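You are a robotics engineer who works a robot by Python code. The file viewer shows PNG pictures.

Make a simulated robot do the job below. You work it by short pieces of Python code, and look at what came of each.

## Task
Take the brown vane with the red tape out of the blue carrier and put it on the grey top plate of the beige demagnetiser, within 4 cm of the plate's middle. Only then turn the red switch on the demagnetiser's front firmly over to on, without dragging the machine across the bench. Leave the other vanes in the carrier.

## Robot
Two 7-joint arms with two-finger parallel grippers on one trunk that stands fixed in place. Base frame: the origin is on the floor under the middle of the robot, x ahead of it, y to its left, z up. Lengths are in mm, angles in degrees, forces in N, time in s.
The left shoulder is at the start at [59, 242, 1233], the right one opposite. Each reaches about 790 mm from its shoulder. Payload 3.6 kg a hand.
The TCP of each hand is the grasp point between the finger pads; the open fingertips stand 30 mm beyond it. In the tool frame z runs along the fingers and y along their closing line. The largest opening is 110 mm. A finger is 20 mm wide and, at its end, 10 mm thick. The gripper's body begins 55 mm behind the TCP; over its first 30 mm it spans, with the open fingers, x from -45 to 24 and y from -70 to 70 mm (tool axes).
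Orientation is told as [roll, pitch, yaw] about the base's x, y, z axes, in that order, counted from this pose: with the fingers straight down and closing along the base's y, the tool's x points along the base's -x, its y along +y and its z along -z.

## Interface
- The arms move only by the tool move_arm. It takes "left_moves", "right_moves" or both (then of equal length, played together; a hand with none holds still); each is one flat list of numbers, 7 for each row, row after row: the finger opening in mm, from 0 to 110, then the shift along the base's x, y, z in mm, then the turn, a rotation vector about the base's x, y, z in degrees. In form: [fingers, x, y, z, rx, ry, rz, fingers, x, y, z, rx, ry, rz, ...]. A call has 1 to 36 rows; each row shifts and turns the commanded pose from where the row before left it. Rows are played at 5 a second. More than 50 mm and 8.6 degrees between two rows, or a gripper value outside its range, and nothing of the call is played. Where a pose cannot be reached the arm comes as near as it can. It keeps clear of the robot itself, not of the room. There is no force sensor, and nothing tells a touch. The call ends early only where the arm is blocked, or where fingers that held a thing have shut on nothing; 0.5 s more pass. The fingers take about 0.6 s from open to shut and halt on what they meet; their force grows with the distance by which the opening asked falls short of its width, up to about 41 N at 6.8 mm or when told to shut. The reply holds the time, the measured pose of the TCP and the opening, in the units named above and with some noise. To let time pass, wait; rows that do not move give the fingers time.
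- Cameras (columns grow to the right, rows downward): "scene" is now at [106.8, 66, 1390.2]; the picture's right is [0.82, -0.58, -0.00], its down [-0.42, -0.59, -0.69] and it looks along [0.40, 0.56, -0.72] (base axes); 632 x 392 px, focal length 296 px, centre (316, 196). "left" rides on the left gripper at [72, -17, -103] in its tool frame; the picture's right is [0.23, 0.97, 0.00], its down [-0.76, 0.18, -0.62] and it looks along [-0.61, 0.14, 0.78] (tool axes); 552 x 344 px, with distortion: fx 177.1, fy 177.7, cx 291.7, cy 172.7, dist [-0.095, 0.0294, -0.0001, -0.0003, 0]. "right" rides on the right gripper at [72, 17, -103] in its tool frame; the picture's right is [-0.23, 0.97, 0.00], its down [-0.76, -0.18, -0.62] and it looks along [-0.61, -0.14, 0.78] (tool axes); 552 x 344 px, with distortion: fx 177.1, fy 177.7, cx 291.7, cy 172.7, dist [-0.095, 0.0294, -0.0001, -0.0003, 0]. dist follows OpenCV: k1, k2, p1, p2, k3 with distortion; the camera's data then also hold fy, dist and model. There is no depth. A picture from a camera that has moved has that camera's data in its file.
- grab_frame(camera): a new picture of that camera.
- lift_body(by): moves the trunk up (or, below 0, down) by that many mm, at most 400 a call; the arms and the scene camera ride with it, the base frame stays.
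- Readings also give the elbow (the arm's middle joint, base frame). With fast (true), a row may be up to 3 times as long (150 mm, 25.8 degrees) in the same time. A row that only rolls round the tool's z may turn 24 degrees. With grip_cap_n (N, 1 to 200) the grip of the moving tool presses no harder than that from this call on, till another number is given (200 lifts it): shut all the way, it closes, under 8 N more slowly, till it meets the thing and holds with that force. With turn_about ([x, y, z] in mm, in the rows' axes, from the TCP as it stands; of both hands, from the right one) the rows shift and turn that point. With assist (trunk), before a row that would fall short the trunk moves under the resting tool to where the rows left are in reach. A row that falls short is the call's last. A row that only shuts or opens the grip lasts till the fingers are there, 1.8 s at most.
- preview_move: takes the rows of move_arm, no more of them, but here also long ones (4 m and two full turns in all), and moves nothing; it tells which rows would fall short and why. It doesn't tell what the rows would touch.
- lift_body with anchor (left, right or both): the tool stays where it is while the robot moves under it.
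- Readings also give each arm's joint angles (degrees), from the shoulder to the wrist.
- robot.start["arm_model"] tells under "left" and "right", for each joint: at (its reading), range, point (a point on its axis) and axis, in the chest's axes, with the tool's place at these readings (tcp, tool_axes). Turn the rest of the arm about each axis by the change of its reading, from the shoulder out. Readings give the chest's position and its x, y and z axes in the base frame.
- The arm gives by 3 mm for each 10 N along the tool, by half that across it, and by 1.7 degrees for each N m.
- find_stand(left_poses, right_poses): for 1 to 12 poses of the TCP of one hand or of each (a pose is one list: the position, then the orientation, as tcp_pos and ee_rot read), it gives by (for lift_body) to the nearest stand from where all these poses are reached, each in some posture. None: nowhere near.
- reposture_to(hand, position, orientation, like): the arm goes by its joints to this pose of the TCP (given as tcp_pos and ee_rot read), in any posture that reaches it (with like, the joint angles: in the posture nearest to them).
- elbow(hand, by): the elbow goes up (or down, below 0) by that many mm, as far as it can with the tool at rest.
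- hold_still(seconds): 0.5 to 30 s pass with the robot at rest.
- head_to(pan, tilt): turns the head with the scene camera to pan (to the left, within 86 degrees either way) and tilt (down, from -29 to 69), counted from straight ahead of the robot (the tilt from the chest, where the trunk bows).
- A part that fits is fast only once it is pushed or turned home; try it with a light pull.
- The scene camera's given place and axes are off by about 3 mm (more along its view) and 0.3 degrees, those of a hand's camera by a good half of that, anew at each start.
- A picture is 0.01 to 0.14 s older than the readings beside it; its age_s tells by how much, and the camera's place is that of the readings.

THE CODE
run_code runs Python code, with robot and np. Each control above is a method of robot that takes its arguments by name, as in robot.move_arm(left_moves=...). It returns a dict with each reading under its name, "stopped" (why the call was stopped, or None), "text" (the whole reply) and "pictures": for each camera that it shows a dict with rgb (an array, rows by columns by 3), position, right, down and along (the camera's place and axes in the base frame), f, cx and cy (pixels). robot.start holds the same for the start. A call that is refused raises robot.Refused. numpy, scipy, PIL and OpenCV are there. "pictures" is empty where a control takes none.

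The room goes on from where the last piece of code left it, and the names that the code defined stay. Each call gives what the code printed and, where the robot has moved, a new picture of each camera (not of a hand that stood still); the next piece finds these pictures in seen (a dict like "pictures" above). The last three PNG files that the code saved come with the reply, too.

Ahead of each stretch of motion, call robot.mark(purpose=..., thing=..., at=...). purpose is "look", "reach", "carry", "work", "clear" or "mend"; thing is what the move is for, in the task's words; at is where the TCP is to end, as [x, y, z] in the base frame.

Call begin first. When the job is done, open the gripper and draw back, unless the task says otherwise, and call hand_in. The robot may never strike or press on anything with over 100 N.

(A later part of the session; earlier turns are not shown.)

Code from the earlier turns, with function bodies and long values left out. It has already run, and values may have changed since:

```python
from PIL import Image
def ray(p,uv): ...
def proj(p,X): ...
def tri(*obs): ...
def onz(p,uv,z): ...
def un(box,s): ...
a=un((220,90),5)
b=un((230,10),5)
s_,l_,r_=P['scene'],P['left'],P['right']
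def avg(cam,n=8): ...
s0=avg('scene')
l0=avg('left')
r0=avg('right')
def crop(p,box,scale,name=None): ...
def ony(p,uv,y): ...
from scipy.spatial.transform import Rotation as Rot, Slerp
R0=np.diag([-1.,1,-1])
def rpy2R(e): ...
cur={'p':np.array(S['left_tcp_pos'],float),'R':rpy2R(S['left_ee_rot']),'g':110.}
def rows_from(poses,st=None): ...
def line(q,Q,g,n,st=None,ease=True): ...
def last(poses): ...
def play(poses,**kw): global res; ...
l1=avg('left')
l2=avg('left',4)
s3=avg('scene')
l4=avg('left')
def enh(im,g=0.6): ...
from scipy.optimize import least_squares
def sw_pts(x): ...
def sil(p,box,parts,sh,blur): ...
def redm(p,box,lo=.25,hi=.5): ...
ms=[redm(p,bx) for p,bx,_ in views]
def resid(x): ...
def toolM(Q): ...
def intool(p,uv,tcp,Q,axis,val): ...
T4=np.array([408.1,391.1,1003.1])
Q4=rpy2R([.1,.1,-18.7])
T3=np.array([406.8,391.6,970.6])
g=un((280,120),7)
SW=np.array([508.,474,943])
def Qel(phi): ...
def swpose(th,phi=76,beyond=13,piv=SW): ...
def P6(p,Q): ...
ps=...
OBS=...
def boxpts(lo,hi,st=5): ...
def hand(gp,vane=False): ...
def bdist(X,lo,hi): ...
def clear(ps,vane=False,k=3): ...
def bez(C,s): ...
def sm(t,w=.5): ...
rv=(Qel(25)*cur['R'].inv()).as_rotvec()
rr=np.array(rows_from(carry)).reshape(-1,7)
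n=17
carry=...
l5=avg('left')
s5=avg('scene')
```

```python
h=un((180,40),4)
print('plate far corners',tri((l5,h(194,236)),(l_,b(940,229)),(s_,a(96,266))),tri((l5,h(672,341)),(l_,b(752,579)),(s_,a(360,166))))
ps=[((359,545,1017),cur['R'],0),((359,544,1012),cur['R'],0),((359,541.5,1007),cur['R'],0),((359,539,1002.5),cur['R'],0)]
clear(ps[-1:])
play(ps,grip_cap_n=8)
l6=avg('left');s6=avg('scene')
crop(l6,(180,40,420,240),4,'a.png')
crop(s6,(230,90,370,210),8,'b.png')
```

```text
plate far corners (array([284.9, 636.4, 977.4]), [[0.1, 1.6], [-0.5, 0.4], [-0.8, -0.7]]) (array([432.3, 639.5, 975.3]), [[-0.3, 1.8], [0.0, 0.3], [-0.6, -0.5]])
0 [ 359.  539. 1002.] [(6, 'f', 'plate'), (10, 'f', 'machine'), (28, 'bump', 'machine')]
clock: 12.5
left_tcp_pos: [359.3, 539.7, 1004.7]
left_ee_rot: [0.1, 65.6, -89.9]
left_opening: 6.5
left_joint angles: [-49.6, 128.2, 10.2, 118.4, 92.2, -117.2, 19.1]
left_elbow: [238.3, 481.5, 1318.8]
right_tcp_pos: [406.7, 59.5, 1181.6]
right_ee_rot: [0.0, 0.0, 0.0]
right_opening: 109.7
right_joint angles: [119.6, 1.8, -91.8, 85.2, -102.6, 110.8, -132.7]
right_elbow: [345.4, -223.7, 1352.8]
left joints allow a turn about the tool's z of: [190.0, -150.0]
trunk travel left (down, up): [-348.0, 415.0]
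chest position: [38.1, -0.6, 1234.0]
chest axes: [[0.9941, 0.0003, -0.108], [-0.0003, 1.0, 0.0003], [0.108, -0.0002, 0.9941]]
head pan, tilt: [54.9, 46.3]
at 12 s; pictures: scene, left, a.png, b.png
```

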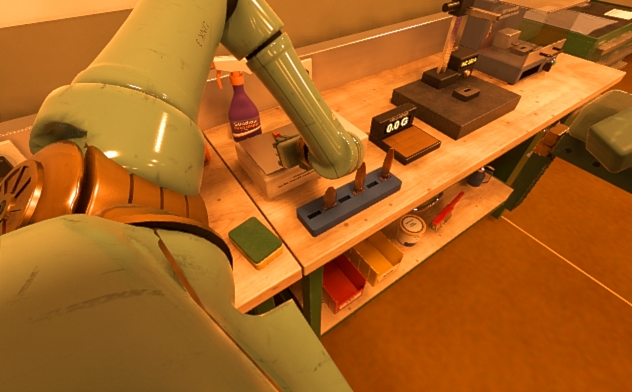

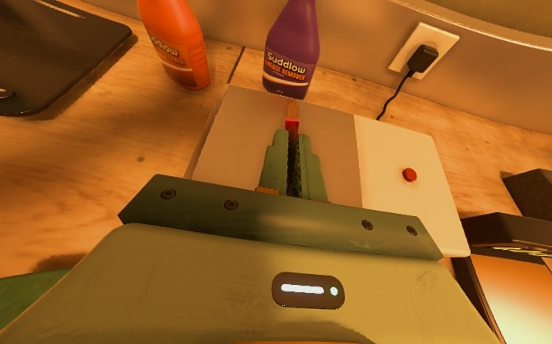

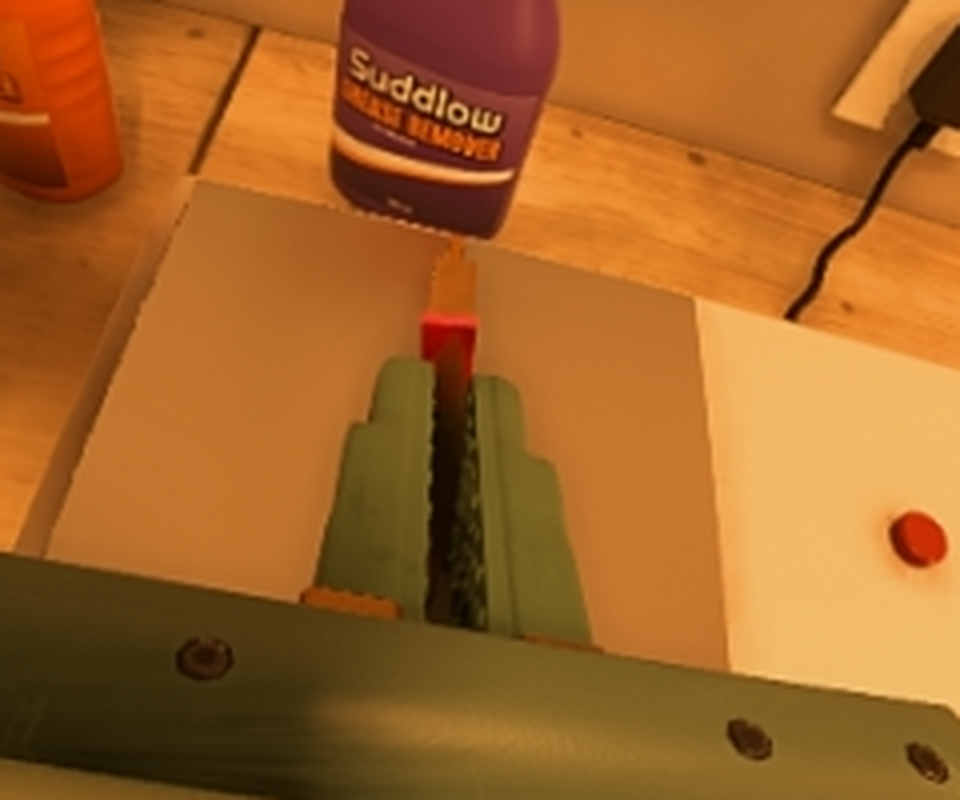

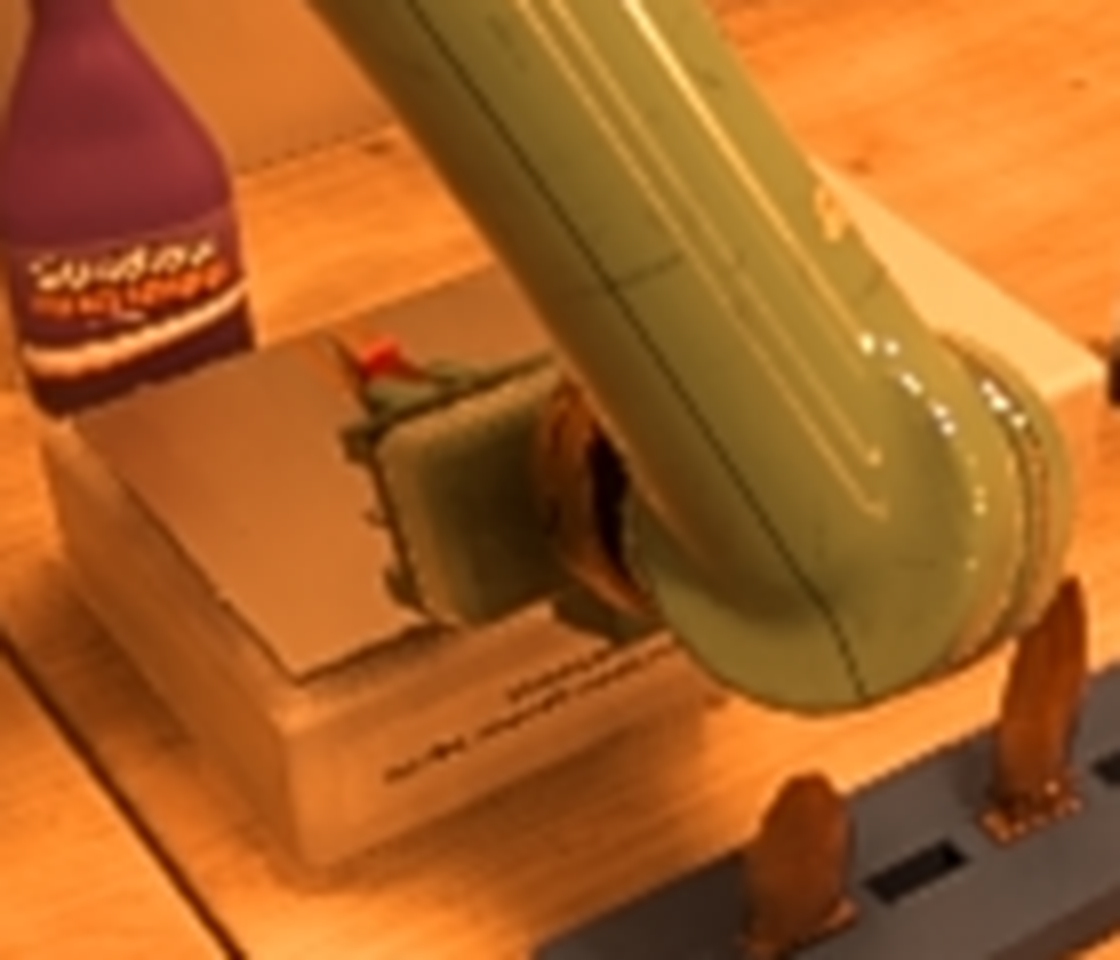

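```python
robot.mark(purpose='clear',thing='brown vane with the red tape',at=[359,539,1003])
play([(cur['p'],cur['R'],gp) for gp in (13,21,31,43,57,72)],grip_cap_n=200)
l7=avg('left');s7=avg('scene')
crop(l7,(180,40,420,240),4,'a.png')
crop(s7,(230,90,370,210),8,'b.png')
```

```text
clock: 13.9
left_tcp_pos: [360.3, 539.2, 1002.9]
left_ee_rot: [-0.1, 65.4, -90.2]
left_opening: 72.5
left_joint angles: [-49.8, 128.2, 10.4, 118.3, 92.1, -116.8, 18.9]
left_elbow: [238.0, 481.5, 1316.1]
right_tcp_pos: [406.7, 60.8, 1180.7]
right_ee_rot: [0.0, 0.1, 0.0]
right_opening: 109.7
right_joint angles: [119.6, 1.8, -91.8, 85.2, -102.6, 110.8, -132.7]
right_elbow: [345.4, -223.7, 1352.8]
left joints allow a turn about the tool's z of: [190.0, -150.0]
trunk travel left (down, up): [-348.0, 415.0]
chest position: [40.2, 0.4, 1234.0]
chest axes: [[0.9941, 0.0, -0.1088], [0.0, 1.0, -0.0002], [0.1088, 0.0002, 0.9941]]
head pan, tilt: [54.9, 46.3]
at 14 s; pictures: scene, left, a.png, b.png
```

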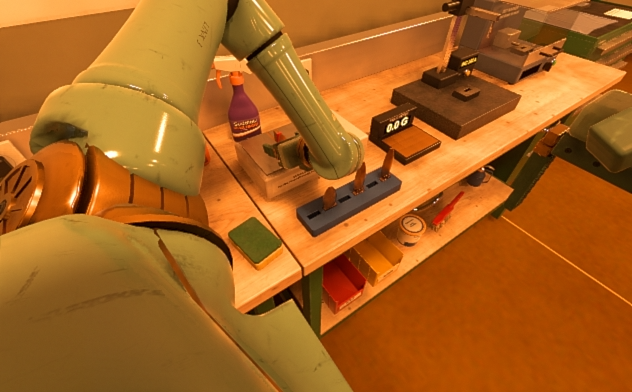

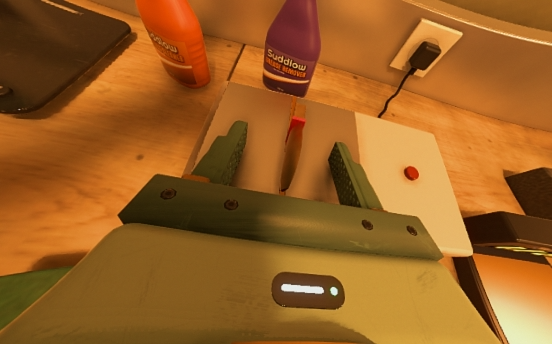

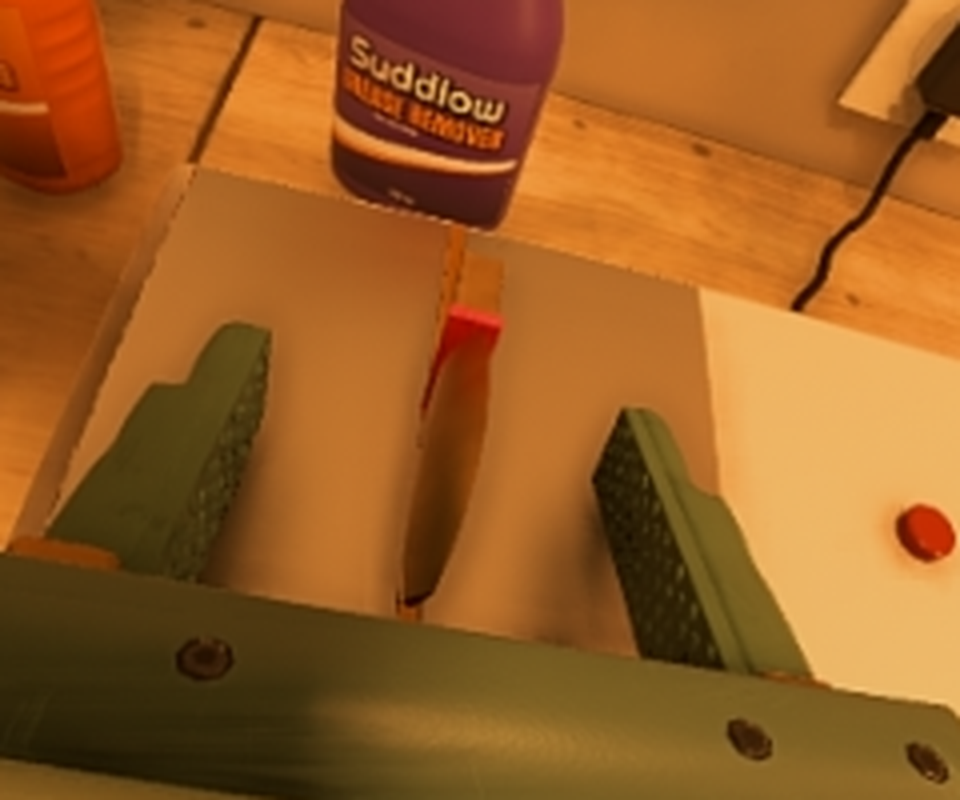

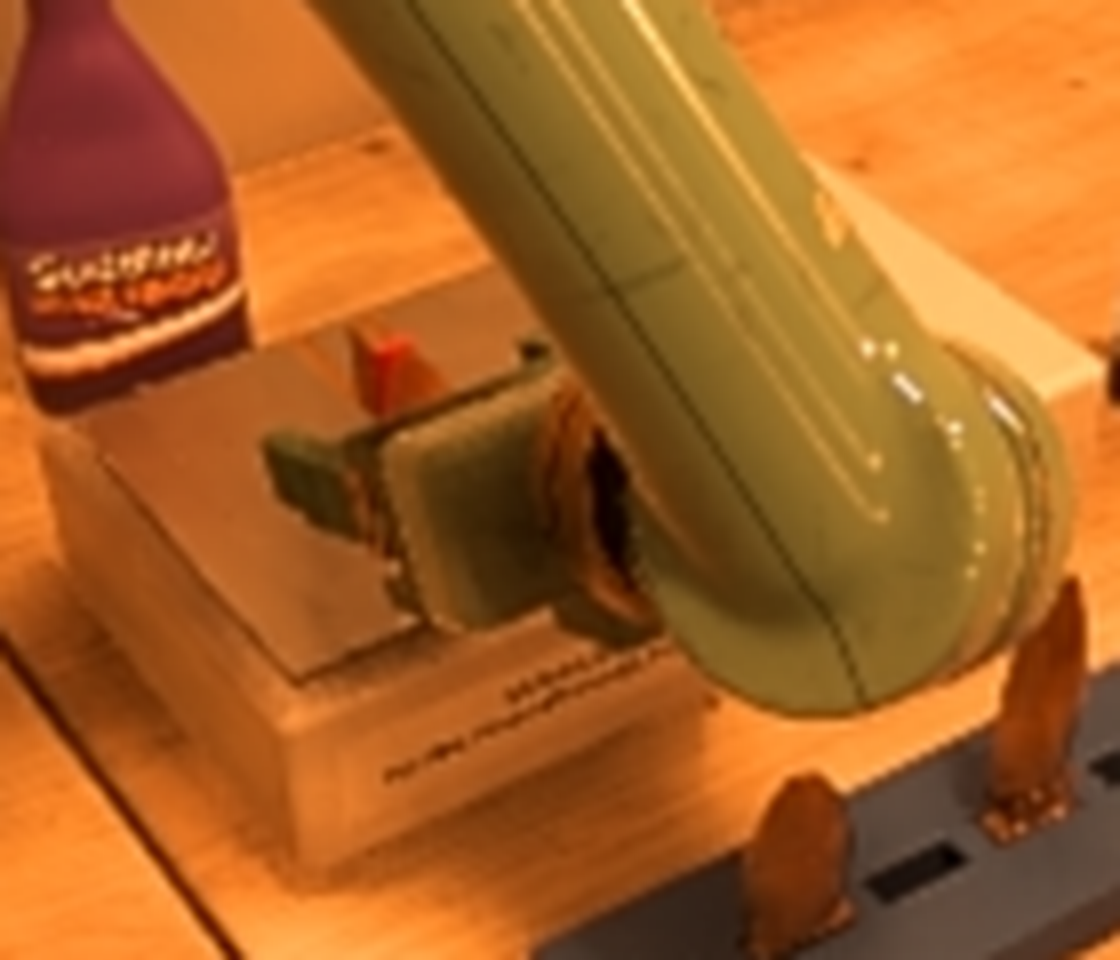

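```python
print('vane red top',tri((l7,h(476,313)),(s7,un((230,90),8)(388,343))),'tip',onz(l7,h(418,598),994),'root end',onz(l7,h(484,257),1001))
GP=30
def pushpose(th,tilt,r=11.5,gap=0,piv=None,phi=80,ht=3.2):
    piv=np.array([508.,468.5,943]) if piv is None else np.array(piv,float)
    A=np.radians(th);u=np.array([np.sin(A),0,np.cos(A)]);v=np.array([np.cos(A),0,-np.sin(A)])
    cpt=piv+r*u-(ht+gap)*v
    Q=Rot.from_euler('y',tilt,degrees=True)*Qel(phi)
    return cpt-toolM(Q)@np.array([0,-GP/2,30]),Q,GP
pre=pushpose(0,4,r=32,gap=7)
n=13;rv=(pre[1]*cur['R'].inv()).as_rotvec()
go=[(bez([cur['p'],(359,533,1075),(400,490,1075),(512,460,1065),pre[0]],sm(i/n,.4)),Rot.from_rotvec(rv*sm((i-1.5)/(n-2.5),.5))*cur['R'],72+(GP-72)*np.clip((i-3)/7,0,1)) for i in range(1,n+1)]
OBS['laid']=((355,522,974),(372,606,1007))
clear(go)
arc=[pushpose(0,4,gap=4)]+[pushpose(t,4+t/15) for t in (0,30,60,90)]
clear(arc)
rr=np.array(rows_from(go)).reshape(-1,7);print(np.linalg.norm(rr[:,1:4],axis=1).round(),np.linalg.norm(rr[:,4:],axis=1).round(1))
print(robot.preview_move(left_moves=rows_from(go+arc))['text'])
```

```text
vane red top (array([ 362.7,  581.4, 1004.8]), [[0.5, 1.9], [-0.6, -0.5]]) tip [358.8 523.2 994. ] root end [ 363.3  604.9 1001. ]
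0 [ 360.  537. 1016.] [(20, 'f', 'plate'), (24, 'f', 'laid'), (24, 'f', 'machine')]
1 [ 362.  534. 1031.] [(26, 'f', 'laid'), (34, 'f', 'plate'), (37, 'f', 'machine')]
2 [ 368.  528. 1043.] [(26, 'f', 'laid'), (45, 'f', 'plate'), (48, 'f', 'machine')]
3 [ 378.  520. 1054.] [(24, 'f', 'laid'), (53, 'f', 'plate'), (57, 'f', 'machine')]
4 [ 393.  510. 1060.] [(27, 'f', 'laid'), (58, 'f', 'plate'), (61, 'f', 'machine')]
5 [ 412.  500. 1063.] [(30, 'f', 'laid'), (60, 'f', 'plate'), (63, 'f', 'machine')]
6 [ 433.  490. 1063.] [(44, 'f', 'laid'), (59, 'f', 'plate'), (60, 'f', 'machine')]
7 [ 456.  480. 1058.] [(55, 'f', 'machine'), (55, 'f', 'plate'), (63, 'f', 'laid')]
8 [ 477.  473. 1050.] [(48, 'f', 'machine'), (54, 'f', 'plate'), (73, 'f', 'v3')]
9 [ 494.  467. 1040.] [(41, 'f', 'machine'), (56, 'f', 'plate'), (63, 'f', 'v4')]
10 [ 506.  464. 1028.] [(30, 'f', 'machine'), (57, 'f', 'plate'), (57, 'f', 'v4')]
11 [ 513.  463. 1015.] [(18, 'f', 'machine'), (54, 'f', 'v4'), (55, 'bump', 'v4')]
12 [ 515.  463. 1003.] [(11, 'f', 'machine'), (43, 'bump', 'v4'), (52, 'body', 'v4')]
0 [518. 463. 983.] [(11, 'f', 'machine'), (24, 'bump', 'v4'), (38, 'body', 'v4')]
1 [522. 463. 983.] [(11, 'f', 'machine'), (24, 'bump', 'v4'), (38, 'body', 'v4')]
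2 [529. 463. 982.] [(11, 'f', 'machine'), (24, 'bump', 'v4'), (38, 'body', 'v4')]
3 [535. 463. 979.] [(11, 'f', 'machine'), (21, 'bump', 'v4'), (36, 'body', 'v4')]
4 [539. 463. 973.] [(11, 'f', 'machine'), (17, 'bump', 'v4'), (34, 'body', 'v4')]
[14. 15. 15. 16. 19. 22. 24. 25. 24. 21. 17. 14. 12.] [0.  1.5 3.8 4.9 5.8 6.5 6.7 6.6 6.2 5.4 4.4 3.2 0. ]
every row is in reach
at 14 s; pictures: scene
```

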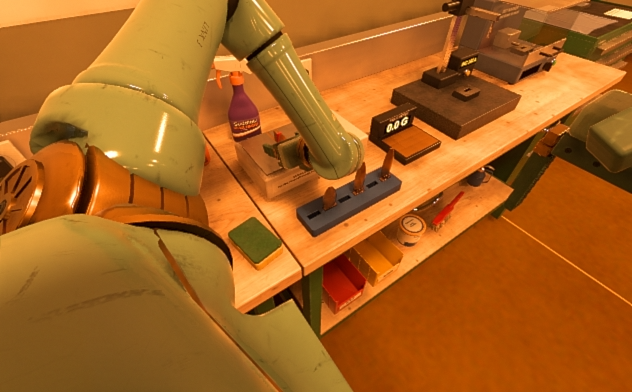

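```python
robot.mark(purpose='reach',thing='red switch on the demagnetiser',at=[518,463,983])
play(go)
l8=avg('left');s8=avg('scene');r8=avg('right')
crop(l8,(240,80,360,190),9,'a.png')
crop(s8,(230,100,410,220),7,'b.png')
```

```text
clock: 17.0
left_tcp_pos: [515.8, 462.3, 1003.9]
left_ee_rot: [-4.2, 9.9, -90.8]
left_opening: 30.2
left_joint angles: [-59.8, 129.4, 40.9, 76.7, 129.4, -85.9, -47.8]
left_elbow: [262.9, 472.1, 1298.8]
right_tcp_pos: [406.9, 60.7, 1180.7]
right_ee_rot: [0.0, 0.1, 0.0]
right_opening: 109.7
right_joint angles: [119.5, 1.8, -91.8, 85.2, -102.6, 110.8, -132.7]
right_elbow: [345.4, -223.7, 1352.8]
left joints allow a turn about the tool's z of: [120.0, -230.0]
trunk travel left (down, up): [-348.0, 415.0]
chest position: [40.3, 0.4, 1234.3]
chest axes: [[0.9941, 0.0, -0.1087], [0.0, 1.0, -0.0002], [0.1087, 0.0002, 0.9941]]
head pan, tilt: [54.9, 46.3]
at 17 s; pictures: scene, left, a.png, b.png
```

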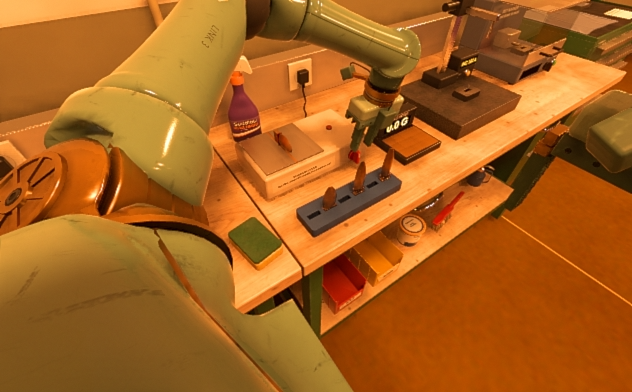

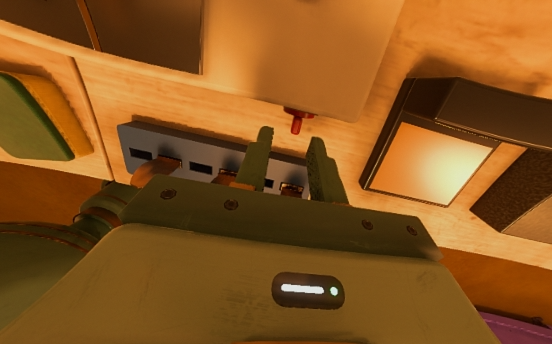

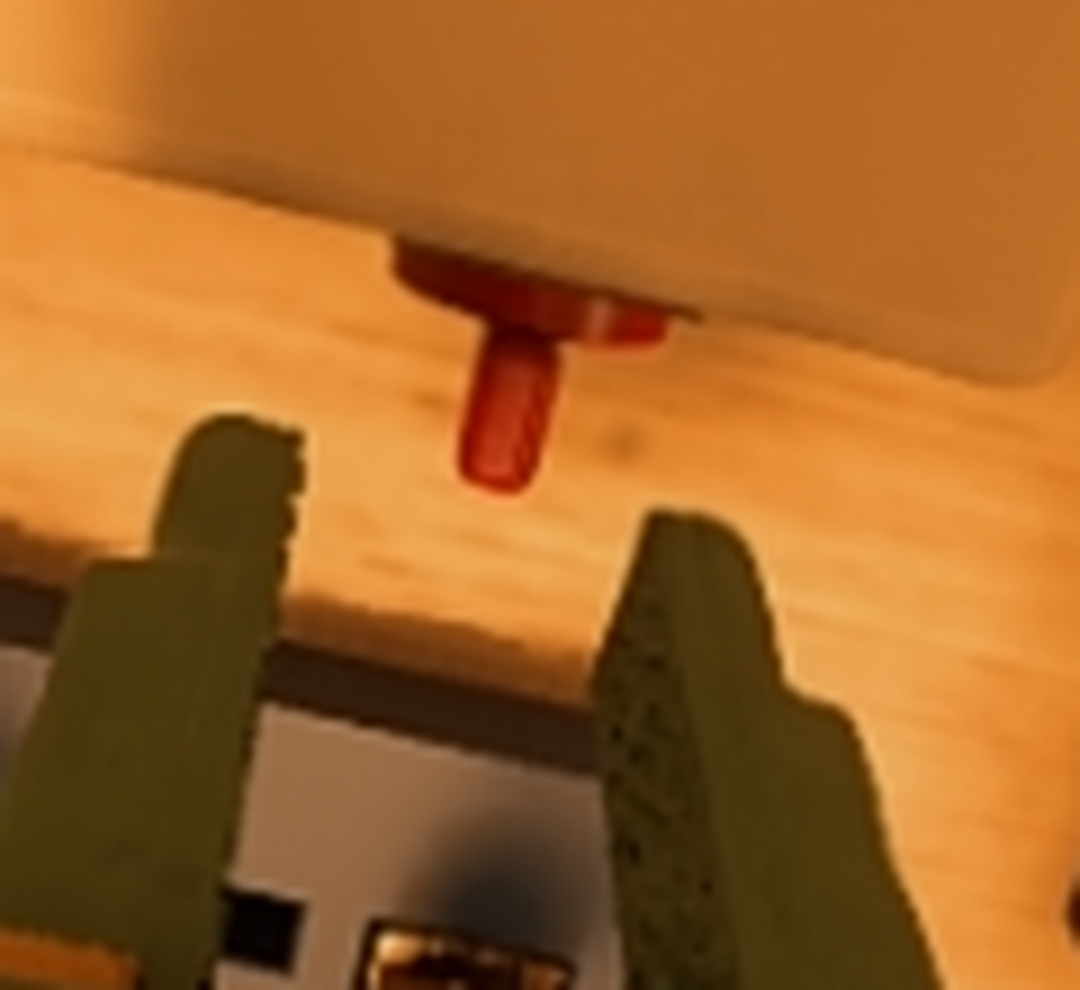

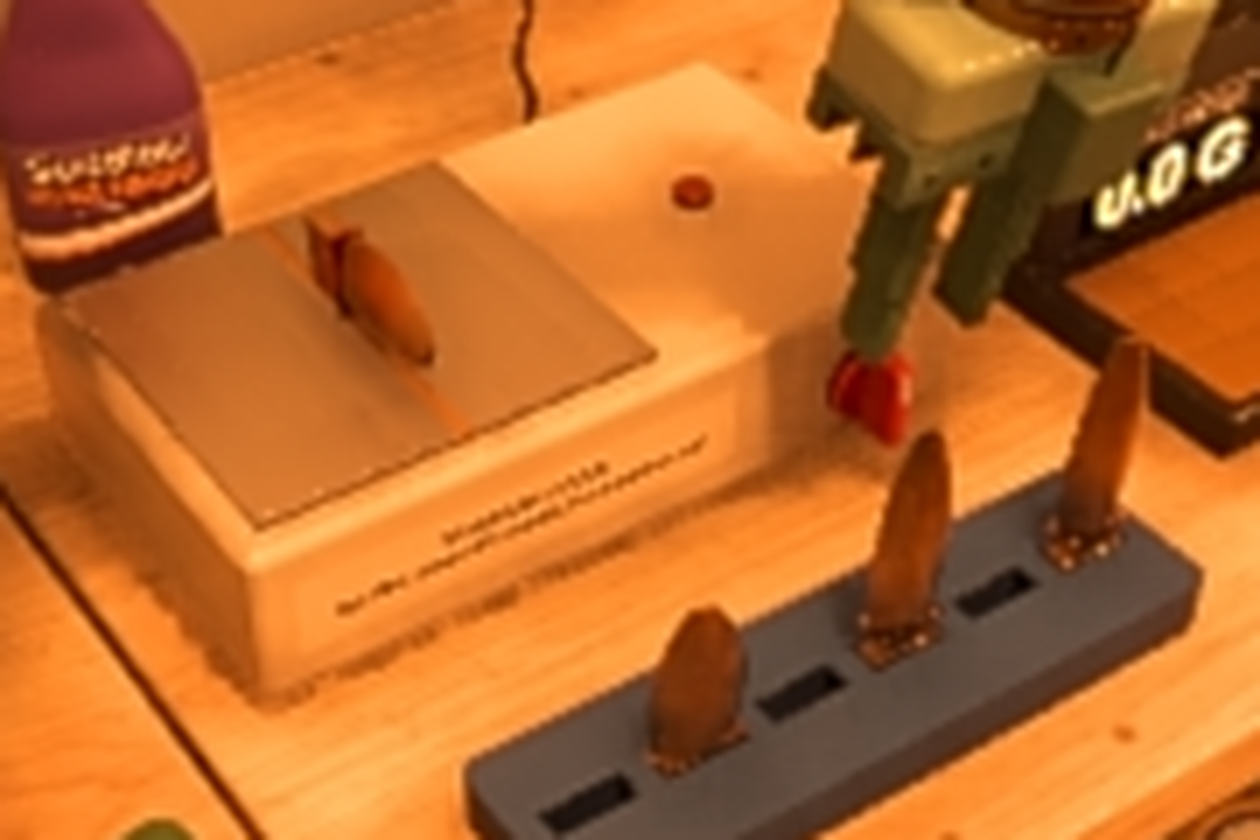

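```python
k=un((240,80),9);m4=un((345,165),16)
print(l8['position'])
print('fin top outer',tri((l8,k(495,492)),(l4,m4(203,590))))
print('fin top inner',tri((l8,k(524,335)),(l4,m4(388,582))))
print('fin',[onz(l8,k(*q),958.5) for q in [(458,465),(538,478),(486,325),(562,345)]])
print('disc',[onz(l8,k(*q),943) for q in [(392,268),(667,338)]])
print('box edge',[onz(l8,k(*q),968) for q in [(200,188),(950,375)]])
T8=np.array(res['left_tcp_pos']);Q8=rpy2R(res['left_ee_rot'])
print('finger',[intool(l8,k(*q),T8,Q8,2,30) for q in [(303,430),(648,510),(592,680)]])
print(cur['p'],cur['R'].as_euler('xyz',degrees=True))
print('vane',[onz(s8,un((230,100),7)(*q),975) for q in [(345,318),(318,283)]])
crop(s0,(344,138,364,152),45,'a.png')
```

```text
[ 507.2  516.1 1118.1]
fin top outer (array([515.7, 468.6, 950.2]), [[0.3, 0.9], [0.5, -0.4]])
fin top inner (array([515.3, 484.7, 950.7]), [[0.6, 1.9], [1.2, -0.7]])
fin [array([510.6, 473.5, 958.5]), array([518.8, 474.1, 958.5]), array([510.2, 487.7, 958.5]), array([517.9, 487.6, 958.5])]
disc [array([499.4, 488.5, 943. ]), array([529.7, 488.1, 943. ])]
box edge [array([482.3, 495.4, 968. ]), array([553. , 495.2, 968. ])]
finger [array([ 11.2, -17.8,  30. ]), array([10.7, 14.3, 30. ]), array([-8.3, 14.3, 30. ])]
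[ 514.82436224  463.29055467 1003.42591722] [ -4.0615015    9.97539104 -90.7046996 ]
vane [array([358.6, 573.9, 975. ]), array([361.1, 596.2, 975. ])]
at 17 s; pictures: a.png
```

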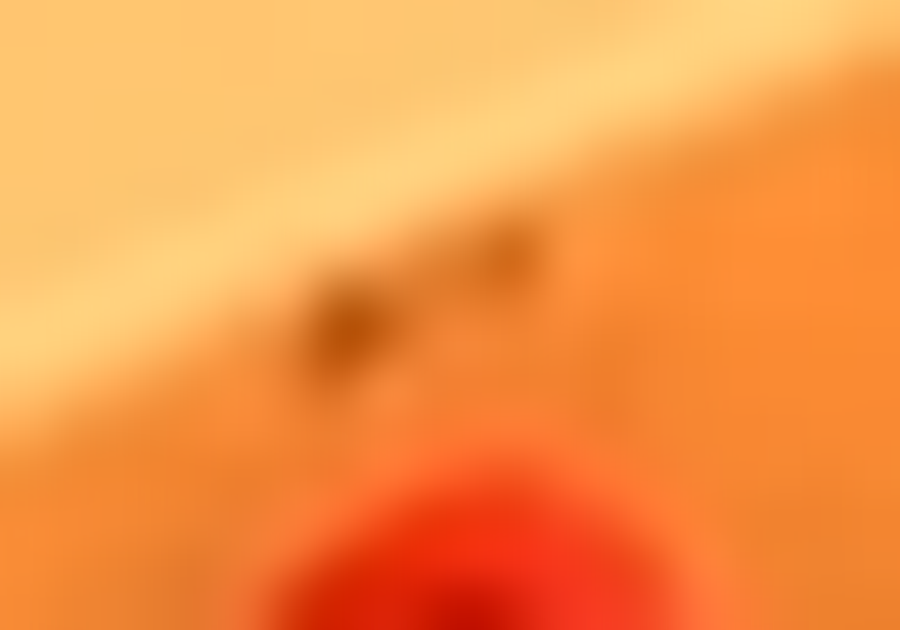

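```python
V={'l0':l0,'l1':l1,'l2':l2,'l4':l4,'l5':l5,'l7':l7,'l8':l8,'s0':s0,'s8':s8,'r0':r0}
F={'pNR':(433.1,500.5,974),'lamp':(497.1,568.2,975),'k1':(377.8,344.2,903.3),'k2':(420.3,330.7,903),'k3':tuple(onz(l4,(343.8,185.3),903)),'pFR':(432.5,639.5,974.5),'pFL':(285,637,975),'mNL':(625.2,411,922.3),'stripe':(359,500.5,974)}
print(F['k3'])
Z=9;hw=8;cell=Z*2*hw
W=Image.new('RGB',(cell*len(V),cell*len(F)));ORG={}
from PIL import ImageDraw
for i,(fn,X) in enumerate(F.items()):
    for j,(vn,p) in enumerate(V.items()):
        if (np.array(X)-p['position'])@p['along']<20: continue
        u,v=proj(p,X)
        if 3<u<p['rgb'].shape[1]-3 and 3<v<p['rgb'].shape[0]-3:
            bx=(int(round(u))-hw,int(round(v))-hw,int(round(u))+hw,int(round(v))+hw);ORG[fn,vn]=bx
            im=crop(p,bx,Z);x=np.asarray(im).astype(float);x=(x-x.min((0,1)))/(np.ptp(x,axis=(0,1))+1e-6)*255
            im=Image.fromarray(x.astype(np.uint8));dr=ImageDraw.Draw(im);cx,cy=(u-bx[0]+.5)*Z,(v-bx[1]+.5)*Z
            dr.ellipse((cx-2,cy-2,cx+2,cy+2),fill=(0,255,0));dr.text((2,2),fn+' '+vn,fill=(0,0,255));W.paste(im,(j*cell,i*cell))
W.save('a.png')
A_=crop(s0,(225,100,375,205),5);B_=crop(s8,(225,100,375,205),5)
Image.fromarray(np.clip(128+2*(np.asarray(A_).astype(int)-np.asarray(B_)),0,255).astype(np.uint8)).save('b.png')
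print(s0['position'],s8['position'])
```

```text
(np.float64(530.2), np.float64(461.9), np.float64(903.0))
[ 106.8   66.  1390.2] [ 107.2   65.9 1389.8]
at 17 s; pictures: a.png, b.png
```

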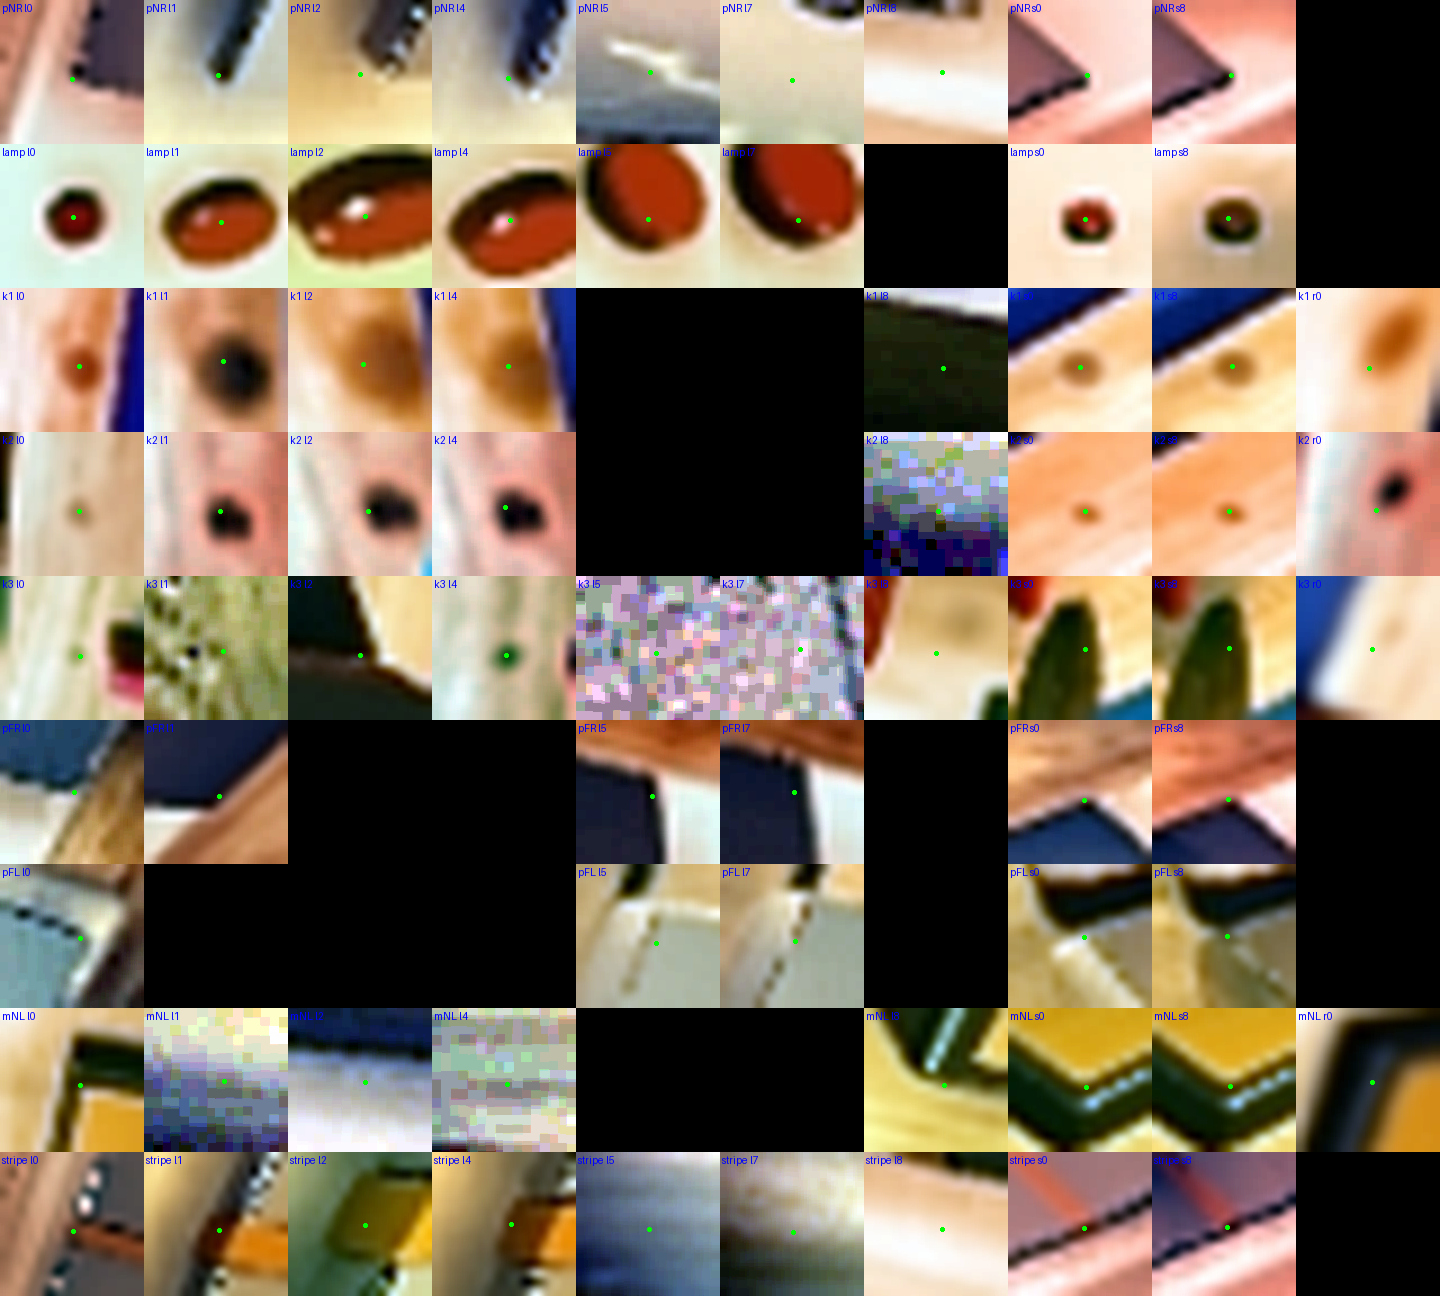

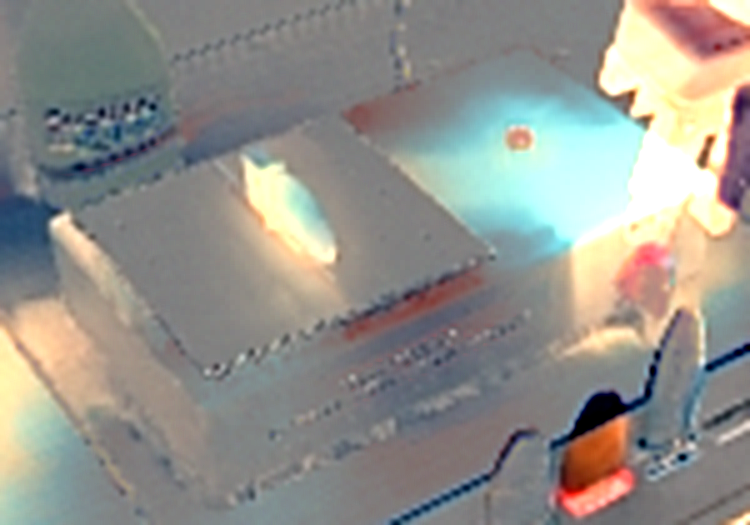

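```python
Fn=list(F);Vn=list(V)
def pk(fn,vn,x,y):
    bx=ORG[fn,vn];return (fn,vn,(bx[0]+(x-Vn.index(vn)*cell)/Z-.5,bx[1]+(y-Fn.index(fn)*cell)/Z-.5))
O=[pk('pNR','l0',74,80),pk('pNR','l1',227,82),pk('pNR','l2',396,75),pk('pNR','l4',538,88),pk('pNR','s0',1089,76),('pNR','l8',(ORG['pNR','l8'][0]+(978-864)/9-.5,ORG['pNR','l8'][1]+19/9-.5)),
pk('lamp','l0',74,217),pk('lamp','l1',220,222),pk('lamp','l2',376,206),pk('lamp','l4',521,224),pk('lamp','l5',644,192),pk('lamp','l7',796,183),pk('lamp','s0',1087,222),
pk('k1','l0',80,368),pk('k1','l1',234,373),pk('k1','l2',385,368),pk('k1','l4',521,373),pk('k1','s0',1080,368),pk('k1','r0',1394,337),
pk('k2','l0',79,513),pk('k2','l1',229,519),pk('k2','l2',390,510),pk('k2','l4',520,513),pk('k2','s0',1086,513),pk('k2','r0',1393,490),
pk('k3','l0',78,656),pk('k3','l4',506,656),pk('k3','l8',958,623),pk('k3','r0',1391,630),
pk('pFR','l0',75,793),pk('pFR','l1',212,808),pk('pFR','l5',657,774),pk('pFR','l7',807,764),pk('pFR','s0',1086,799),
pk('pFL','l0',84,936),pk('pFL','l5',656,907),pk('pFL','l7',806,905),
pk('mNL','l0',81,1088),pk('mNL','l8',971,1059),pk('mNL','s0',1088,1084),pk('mNL','r0',1408,1062),
pk('stripe','l0',78,1233),pk('stripe','l1',226,1247),pk('stripe','l2',406,1222),pk('stripe','l4',546,1229),pk('stripe','s0',1084,1223)]
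crop(l8,(85,35,115,60),20,'a.png')
FING=[((303,430),(10,-15.1,30)),((648,510),(10,15.1,30)),((592,680),(-10,15.1,30))]
def corr(p,c):
    q=dict(p);M=np.stack([p['right'],p['down'],p['along']],1);M2=M@Rot.from_rotvec(c[3:6],degrees=True).as_matrix()
    q['position']=p['position']+M@c[:3];q['right'],q['down'],q['along']=M2.T;return q
def cams(x):
    out={}
    for j,(vn,p) in enumerate(V.items()):
        c={'l':x[0:6],'s':x[6:12],'r':x[12:18]}[vn[0]]
        out[vn]=corr(p,c+x[18+6*j:24+6*j])
    return out
NP=18+6*len(V)
def rs(x):
    C=cams(x);X=x[NP:].reshape(-1,3);out=[(proj(C[vn],X[Fn.index(fn)])-uv)/.35 for fn,vn,uv in O]
    cl=corr(l8,x[:6])
    out+=[(proj(cl,T8+toolM(Q8)@np.array(t))-k(*q))/1.0 for q,t in FING]
    out+=[x[:6]/[1.7,1.7,2.5,.25,.25,.25],x[6:12]/[3,3,5,.3,.3,.3],x[12:18]/[1.7,1.7,2.5,.25,.25,.25],x[18:NP]/np.tile([.4,.4,.4,.06,.06,.06],len(V))]
    return np.concatenate(out)
ba=least_squares(rs,np.concatenate([np.zeros(NP),np.array(list(F.values()),float).ravel()]))
np.set_printoptions(suppress=True,linewidth=150)
print(ba.cost,ba.x[:18].round(2));print(dict(zip(Fn,ba.x[NP:].reshape(-1,3).round(1).tolist())))
C=cams(ba.x)
print('fin top outer',tri((C['l8'],k(495,492)),(C['l4'],m4(203,590))))
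print('fin top inner',tri((C['l8'],k(524,335)),(C['l4'],m4(388,582))))
views=[(C['l4'],(348,178,380,207),.3),(C['l0'],(296,123,315,144),.3),(C['s0'],(345,146,361,166),.3),(C['r0'],(496,81,537,105),.4)]
def resid(x):
    parts=sw_pts(x);out=[[x[8]*2,x[9]*3]]
    for i,(p,bx,bl) in enumerate(views):
        sh=x[10+2*i:12+2*i]
        out+= [(sil(p,bx,parts,sh,bl)-ms[i]).ravel(), sh*3]
    return np.concatenate(out)
o=least_squares(resid,np.array([513,941,488,482,15,468,15,3.5,0,0]+[0]*8,float));print(o.cost,o.x.round(1))
zz=o.x[1]
print('fin',[onz(C['l8'],k(*q),zz+15) for q in [(458,465),(538,478),(486,325),(562,345),(495,492)]])
print('disc',[onz(C['l8'],k(*q),zz) for q in [(392,268),(667,338)]])
```

```text
33.72576640849691 [ 0.22  0.82  0.42 -0.09  0.19  0.09  0.68  0.16  0.97  0.17 -0.06 -0.17 -0.13  1.76  1.67 -0.2  -0.27  0.33]
{'pNR': [435.8, 504.7, 973.4], 'lamp': [500.1, 572.2, 973.6], 'k1': [380.1, 346.5, 902.4], 'k2': [423.1, 333.0, 901.0], 'k3': [533.6, 464.4, 900.0], 'pFR': [435.0, 642.8, 974.9], 'pFL': [286.1, 640.1, 976.6], 'mNL': [627.7, 415.1, 923.3], 'stripe': [360.9, 504.7, 972.7]}
fin top outer (array([515.9, 468.4, 951.2]), [[0.1, 0.3], [0.2, -0.1]])
fin top inner (array([515.5, 484.5, 951.7]), [[0.5, 1.3], [0.8, -0.5]])
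13.524172500903832 [514.4 938.2 490.5 484.6  14.3 469.5  16.2   2.4  -0.    0.1  -0.1  -0.1   0.1  -0.   -0.1   0.2   0.1   0.3]
fin [array([511.2, 471.2, 953.2]), array([519.7, 471.8, 953.2]), array([510.8, 485.9, 953.2]), array([518.8, 485.7, 953.2]), array([515.6, 469.2, 953.2])]
disc [array([499.8, 486.8, 938.2]), array([531. , 486.5, 938.2])]
at 17 s; pictures: a.png
```

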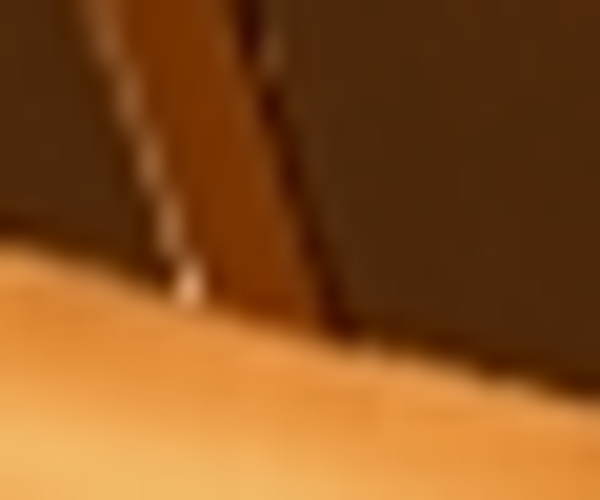

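```python
PV=(514.6,472.5,937)
def pp(t,gap=0,r=10.5): return pushpose(t,4+t/15,r=r,gap=gap,piv=PV,ht=4)
down=[pp(0,11,31),pp(0,8,22),pp(0,6,15),pp(0,3.5,11)]
down[0]=(down[0][0]-[0,2,0],*down[0][1:])
arc=[pp(t) for t in (0,10,20,30)]
OBS['machine']=((277,492,901),(558,652,971))
clear(down+arc+[pp(60),pp(92)])
print(robot.preview_move(left_moves=rows_from(down+arc+[pp(60),pp(95)]))['text'])
robot.mark(purpose='work',thing='red switch on the demagnetiser',at=pp(90)[0].round().tolist())
def look():
    global lx,sx,rx
    lx=avg('left',6);sx=avg('scene',6);rx=avg('right',6)
    print('cmd',cur['p'].round(1),cur['R'].as_euler('xyz',degrees=True).round(1))
    W=Image.new('RGB',(1500,1100));W.paste(crop(lx,(245,85,365,185),6),(0,0));W.paste(crop(sx,(315,115,380,170),11),(740,0));W.paste(crop(rx,(485,70,552,125),9),(0,605));W.save('a.png')
play(down+arc)
look()
```

```text
0 [517. 465. 996.] [(12, 'f', 'machine'), (37, 'bump', 'v4'), (48, 'body', 'v4')]
1 [520. 467. 987.] [(10, 'f', 'machine'), (30, 'bump', 'v4'), (44, 'body', 'v4')]
2 [522. 467. 980.] [(10, 'f', 'machine'), (24, 'bump', 'v4'), (40, 'body', 'v4')]
3 [524. 467. 976.] [(10, 'f', 'machine'), (21, 'bump', 'v4'), (39, 'body', 'v4')]
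4 [528. 467. 976.] [(10, 'f', 'machine'), (21, 'bump', 'v4'), (39, 'body', 'v4')]
5 [530. 467. 976.] [(10, 'f', 'machine'), (21, 'bump', 'v4'), (39, 'body', 'v4')]
6 [532. 467. 976.] [(10, 'f', 'machine'), (22, 'bump', 'v4'), (39, 'body', 'v4')]
7 [534. 467. 976.] [(10, 'f', 'machine'), (21, 'bump', 'v4'), (39, 'body', 'v4')]
8 [541. 467. 973.] [(10, 'f', 'machine'), (20, 'bump', 'v4'), (35, 'f', 'bench')]
9 [545. 467. 967.] [(10, 'f', 'machine'), (17, 'bump', 'v4'), (29, 'f', 'bench')]
every row is in reach
clock: 19.0
left_tcp_pos: [532.5, 466.7, 977.5]
left_ee_rot: [-6.4, 10.2, -90.9]
left_opening: 30.8
left_joint angles: [-65.6, 135.8, 38.5, 66.4, 134.5, -83.0, -54.1]
left_elbow: [290.6, 443.9, 1285.4]
right_tcp_pos: [406.5, 60.7, 1180.8]
right_ee_rot: [0.0, 0.1, -0.1]
right_opening: 109.7
right_joint angles: [119.6, 1.8, -91.8, 85.2, -102.6, 110.8, -132.7]
right_elbow: [345.4, -223.7, 1352.8]
left joints allow a turn about the tool's z of: [110.0, -240.0]
trunk travel left (down, up): [-348.0, 415.0]
chest position: [39.9, 0.5, 1234.1]
chest axes: [[0.9941, -0.0001, -0.1085], [0.0, 1.0, -0.0002], [0.1085, 0.0002, 0.9941]]
head pan, tilt: [54.9, 46.3]
cmd [534.4 467.3 975.9] [ -6.1   9.9 -91.1]
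at 19 s; pictures: scene, left, a.png
```

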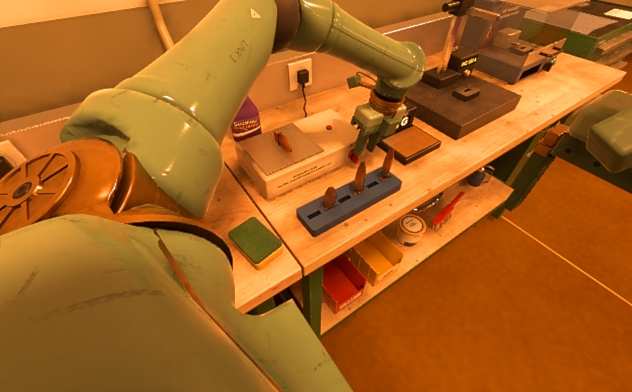

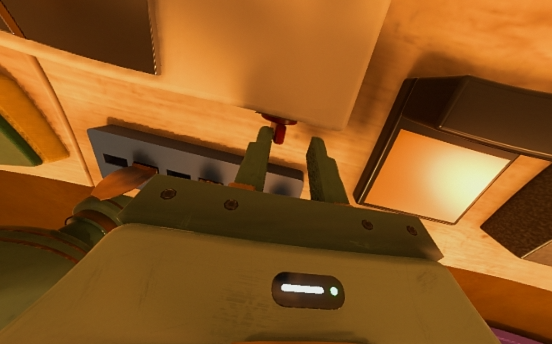

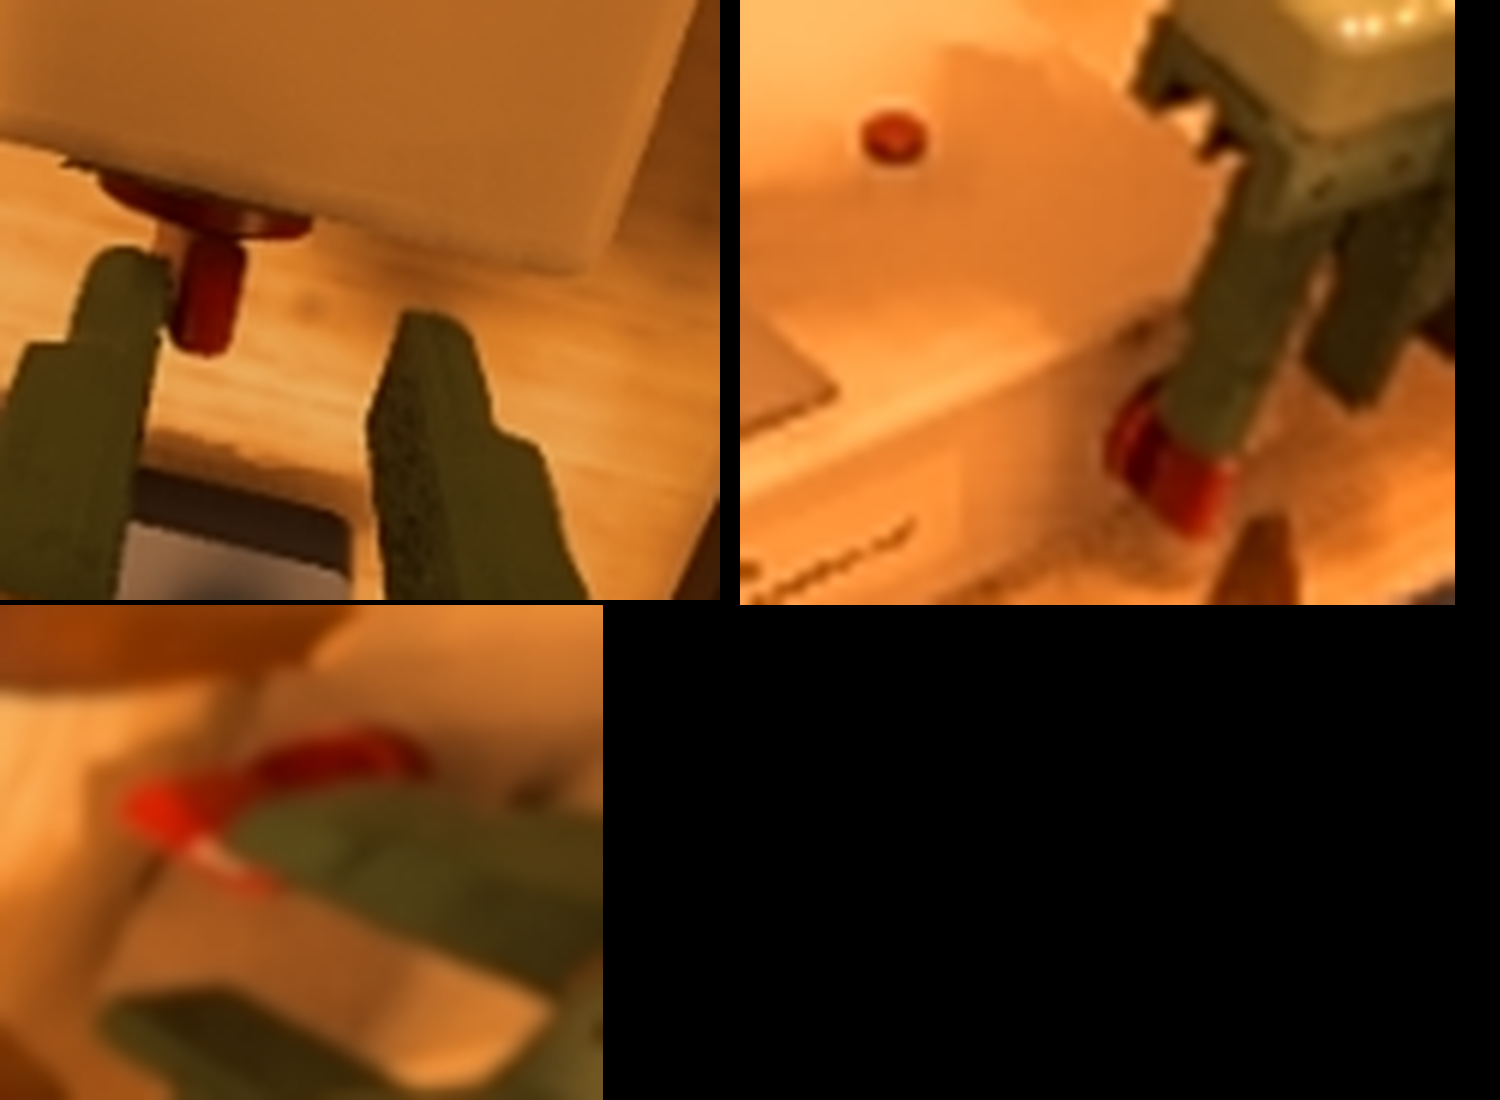

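```python
q=un((245,85),6);cl=corr(lx,ba.x[:6])
print(lx['position'])
print('fin',[onz(cl,q(*u),952) for u in [(170,335),(230,350),(185,238),(246,250)]])
print('disc',[onz(cl,q(*u),937.5) for u in [(98,185),(312,228)]])
print('box corner',onz(cl,q(607,250),968),onz(C['l8'],k(1068,345),968))
print('knot',onz(cl,q(308,303),900))
print('finger edge',np.array(res['left_tcp_pos'])+toolM(rpy2R(res['left_ee_rot']))@[0,-15.4,30])
def lampc(p):
    x=p['rgb'][121:134,322:337].astype(float);w=np.clip(0.42-x[...,1]/x[...,0],0,None);yy,xx=np.mgrid[121:134,322:337];return ((w*xx).sum()/w.sum()).round(2),((w*yy).sum()/w.sum()).round(2),p['rgb'][127,328]
print(lampc(s0),lampc(s8),lampc(sx))
```

```text
[ 530.7  519.9 1091.5]
fin [array([517.2, 472. , 952. ]), array([525.7, 471.9, 952. ]), array([516.8, 485.4, 952. ]), array([524.9, 485.8, 952. ])]
disc [array([501.7, 486.4, 937.5]), array([532.9, 487.6, 937.5])]
box corner [566.  499.7 968. ] [563.4 499.6 968. ]
knot [535.8 466.6 900. ]
finger edge [513.93235757 471.96774425 949.84763075]
(np.float64(328.36), np.float64(127.06), array([210,  54,   8], dtype=uint8)) (np.float64(328.35), np.float64(127.28), array([163,  46,   9], dtype=uint8)) (np.float64(328.5), np.float64(127.41), array([183,  51,  10], dtype=uint8))
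at 19 s; pictures: none, as the robot has not moved
```

```python
play([pp(t,r=10.2) for t in (39,48,57,66)])
look();print(lampc(sx))
```

```text
clock: 20.3
left_tcp_pos: [541.3, 466.9, 971.3]
left_ee_rot: [-8.7, 9.9, -91.3]
left_opening: 30.5
left_joint angles: [-67.5, 141.3, 33.1, 59.0, 143.0, -82.8, -59.6]
left_elbow: [311.0, 424.3, 1283.3]
right_tcp_pos: [406.6, 60.7, 1180.6]
right_ee_rot: [0.0, 0.1, 0.0]
right_opening: 109.7
right_joint angles: [119.1, 1.8, -92.0, 85.3, -102.7, 110.5, -132.5]
right_elbow: [345.3, -220.0, 1356.5]
left joints allow a turn about the tool's z of: [110.0, -230.0]
trunk travel left (down, up): [-348.0, 415.0]
chest position: [38.0, 0.2, 1236.9]
chest axes: [[0.9944, -0.0001, -0.1061], [0.0001, 1.0, -0.0001], [0.1061, 0.0001, 0.9944]]
head pan, tilt: [54.9, 46.3]
cmd [541.4 467.3 971.8] [ -8.5   9.9 -91.5]
code23:10: RuntimeWarning: invalid value encountered in scalar divide
  x=p['rgb'][121:134,322:337].astype(float);w=np.clip(0.42-x[...,1]/x[...,0],0,None);yy,xx=np.mgrid[121:134,322:337];return ((w*xx).sum()/w.sum()).round(2),((w*yy).sum()/w.sum()).round(2),p['rgb'][127,328]
(np.float64(nan), np.float64(nan), array([255, 195, 156], dtype=uint8))
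at 20 s; pictures: scene, left, a.png
```

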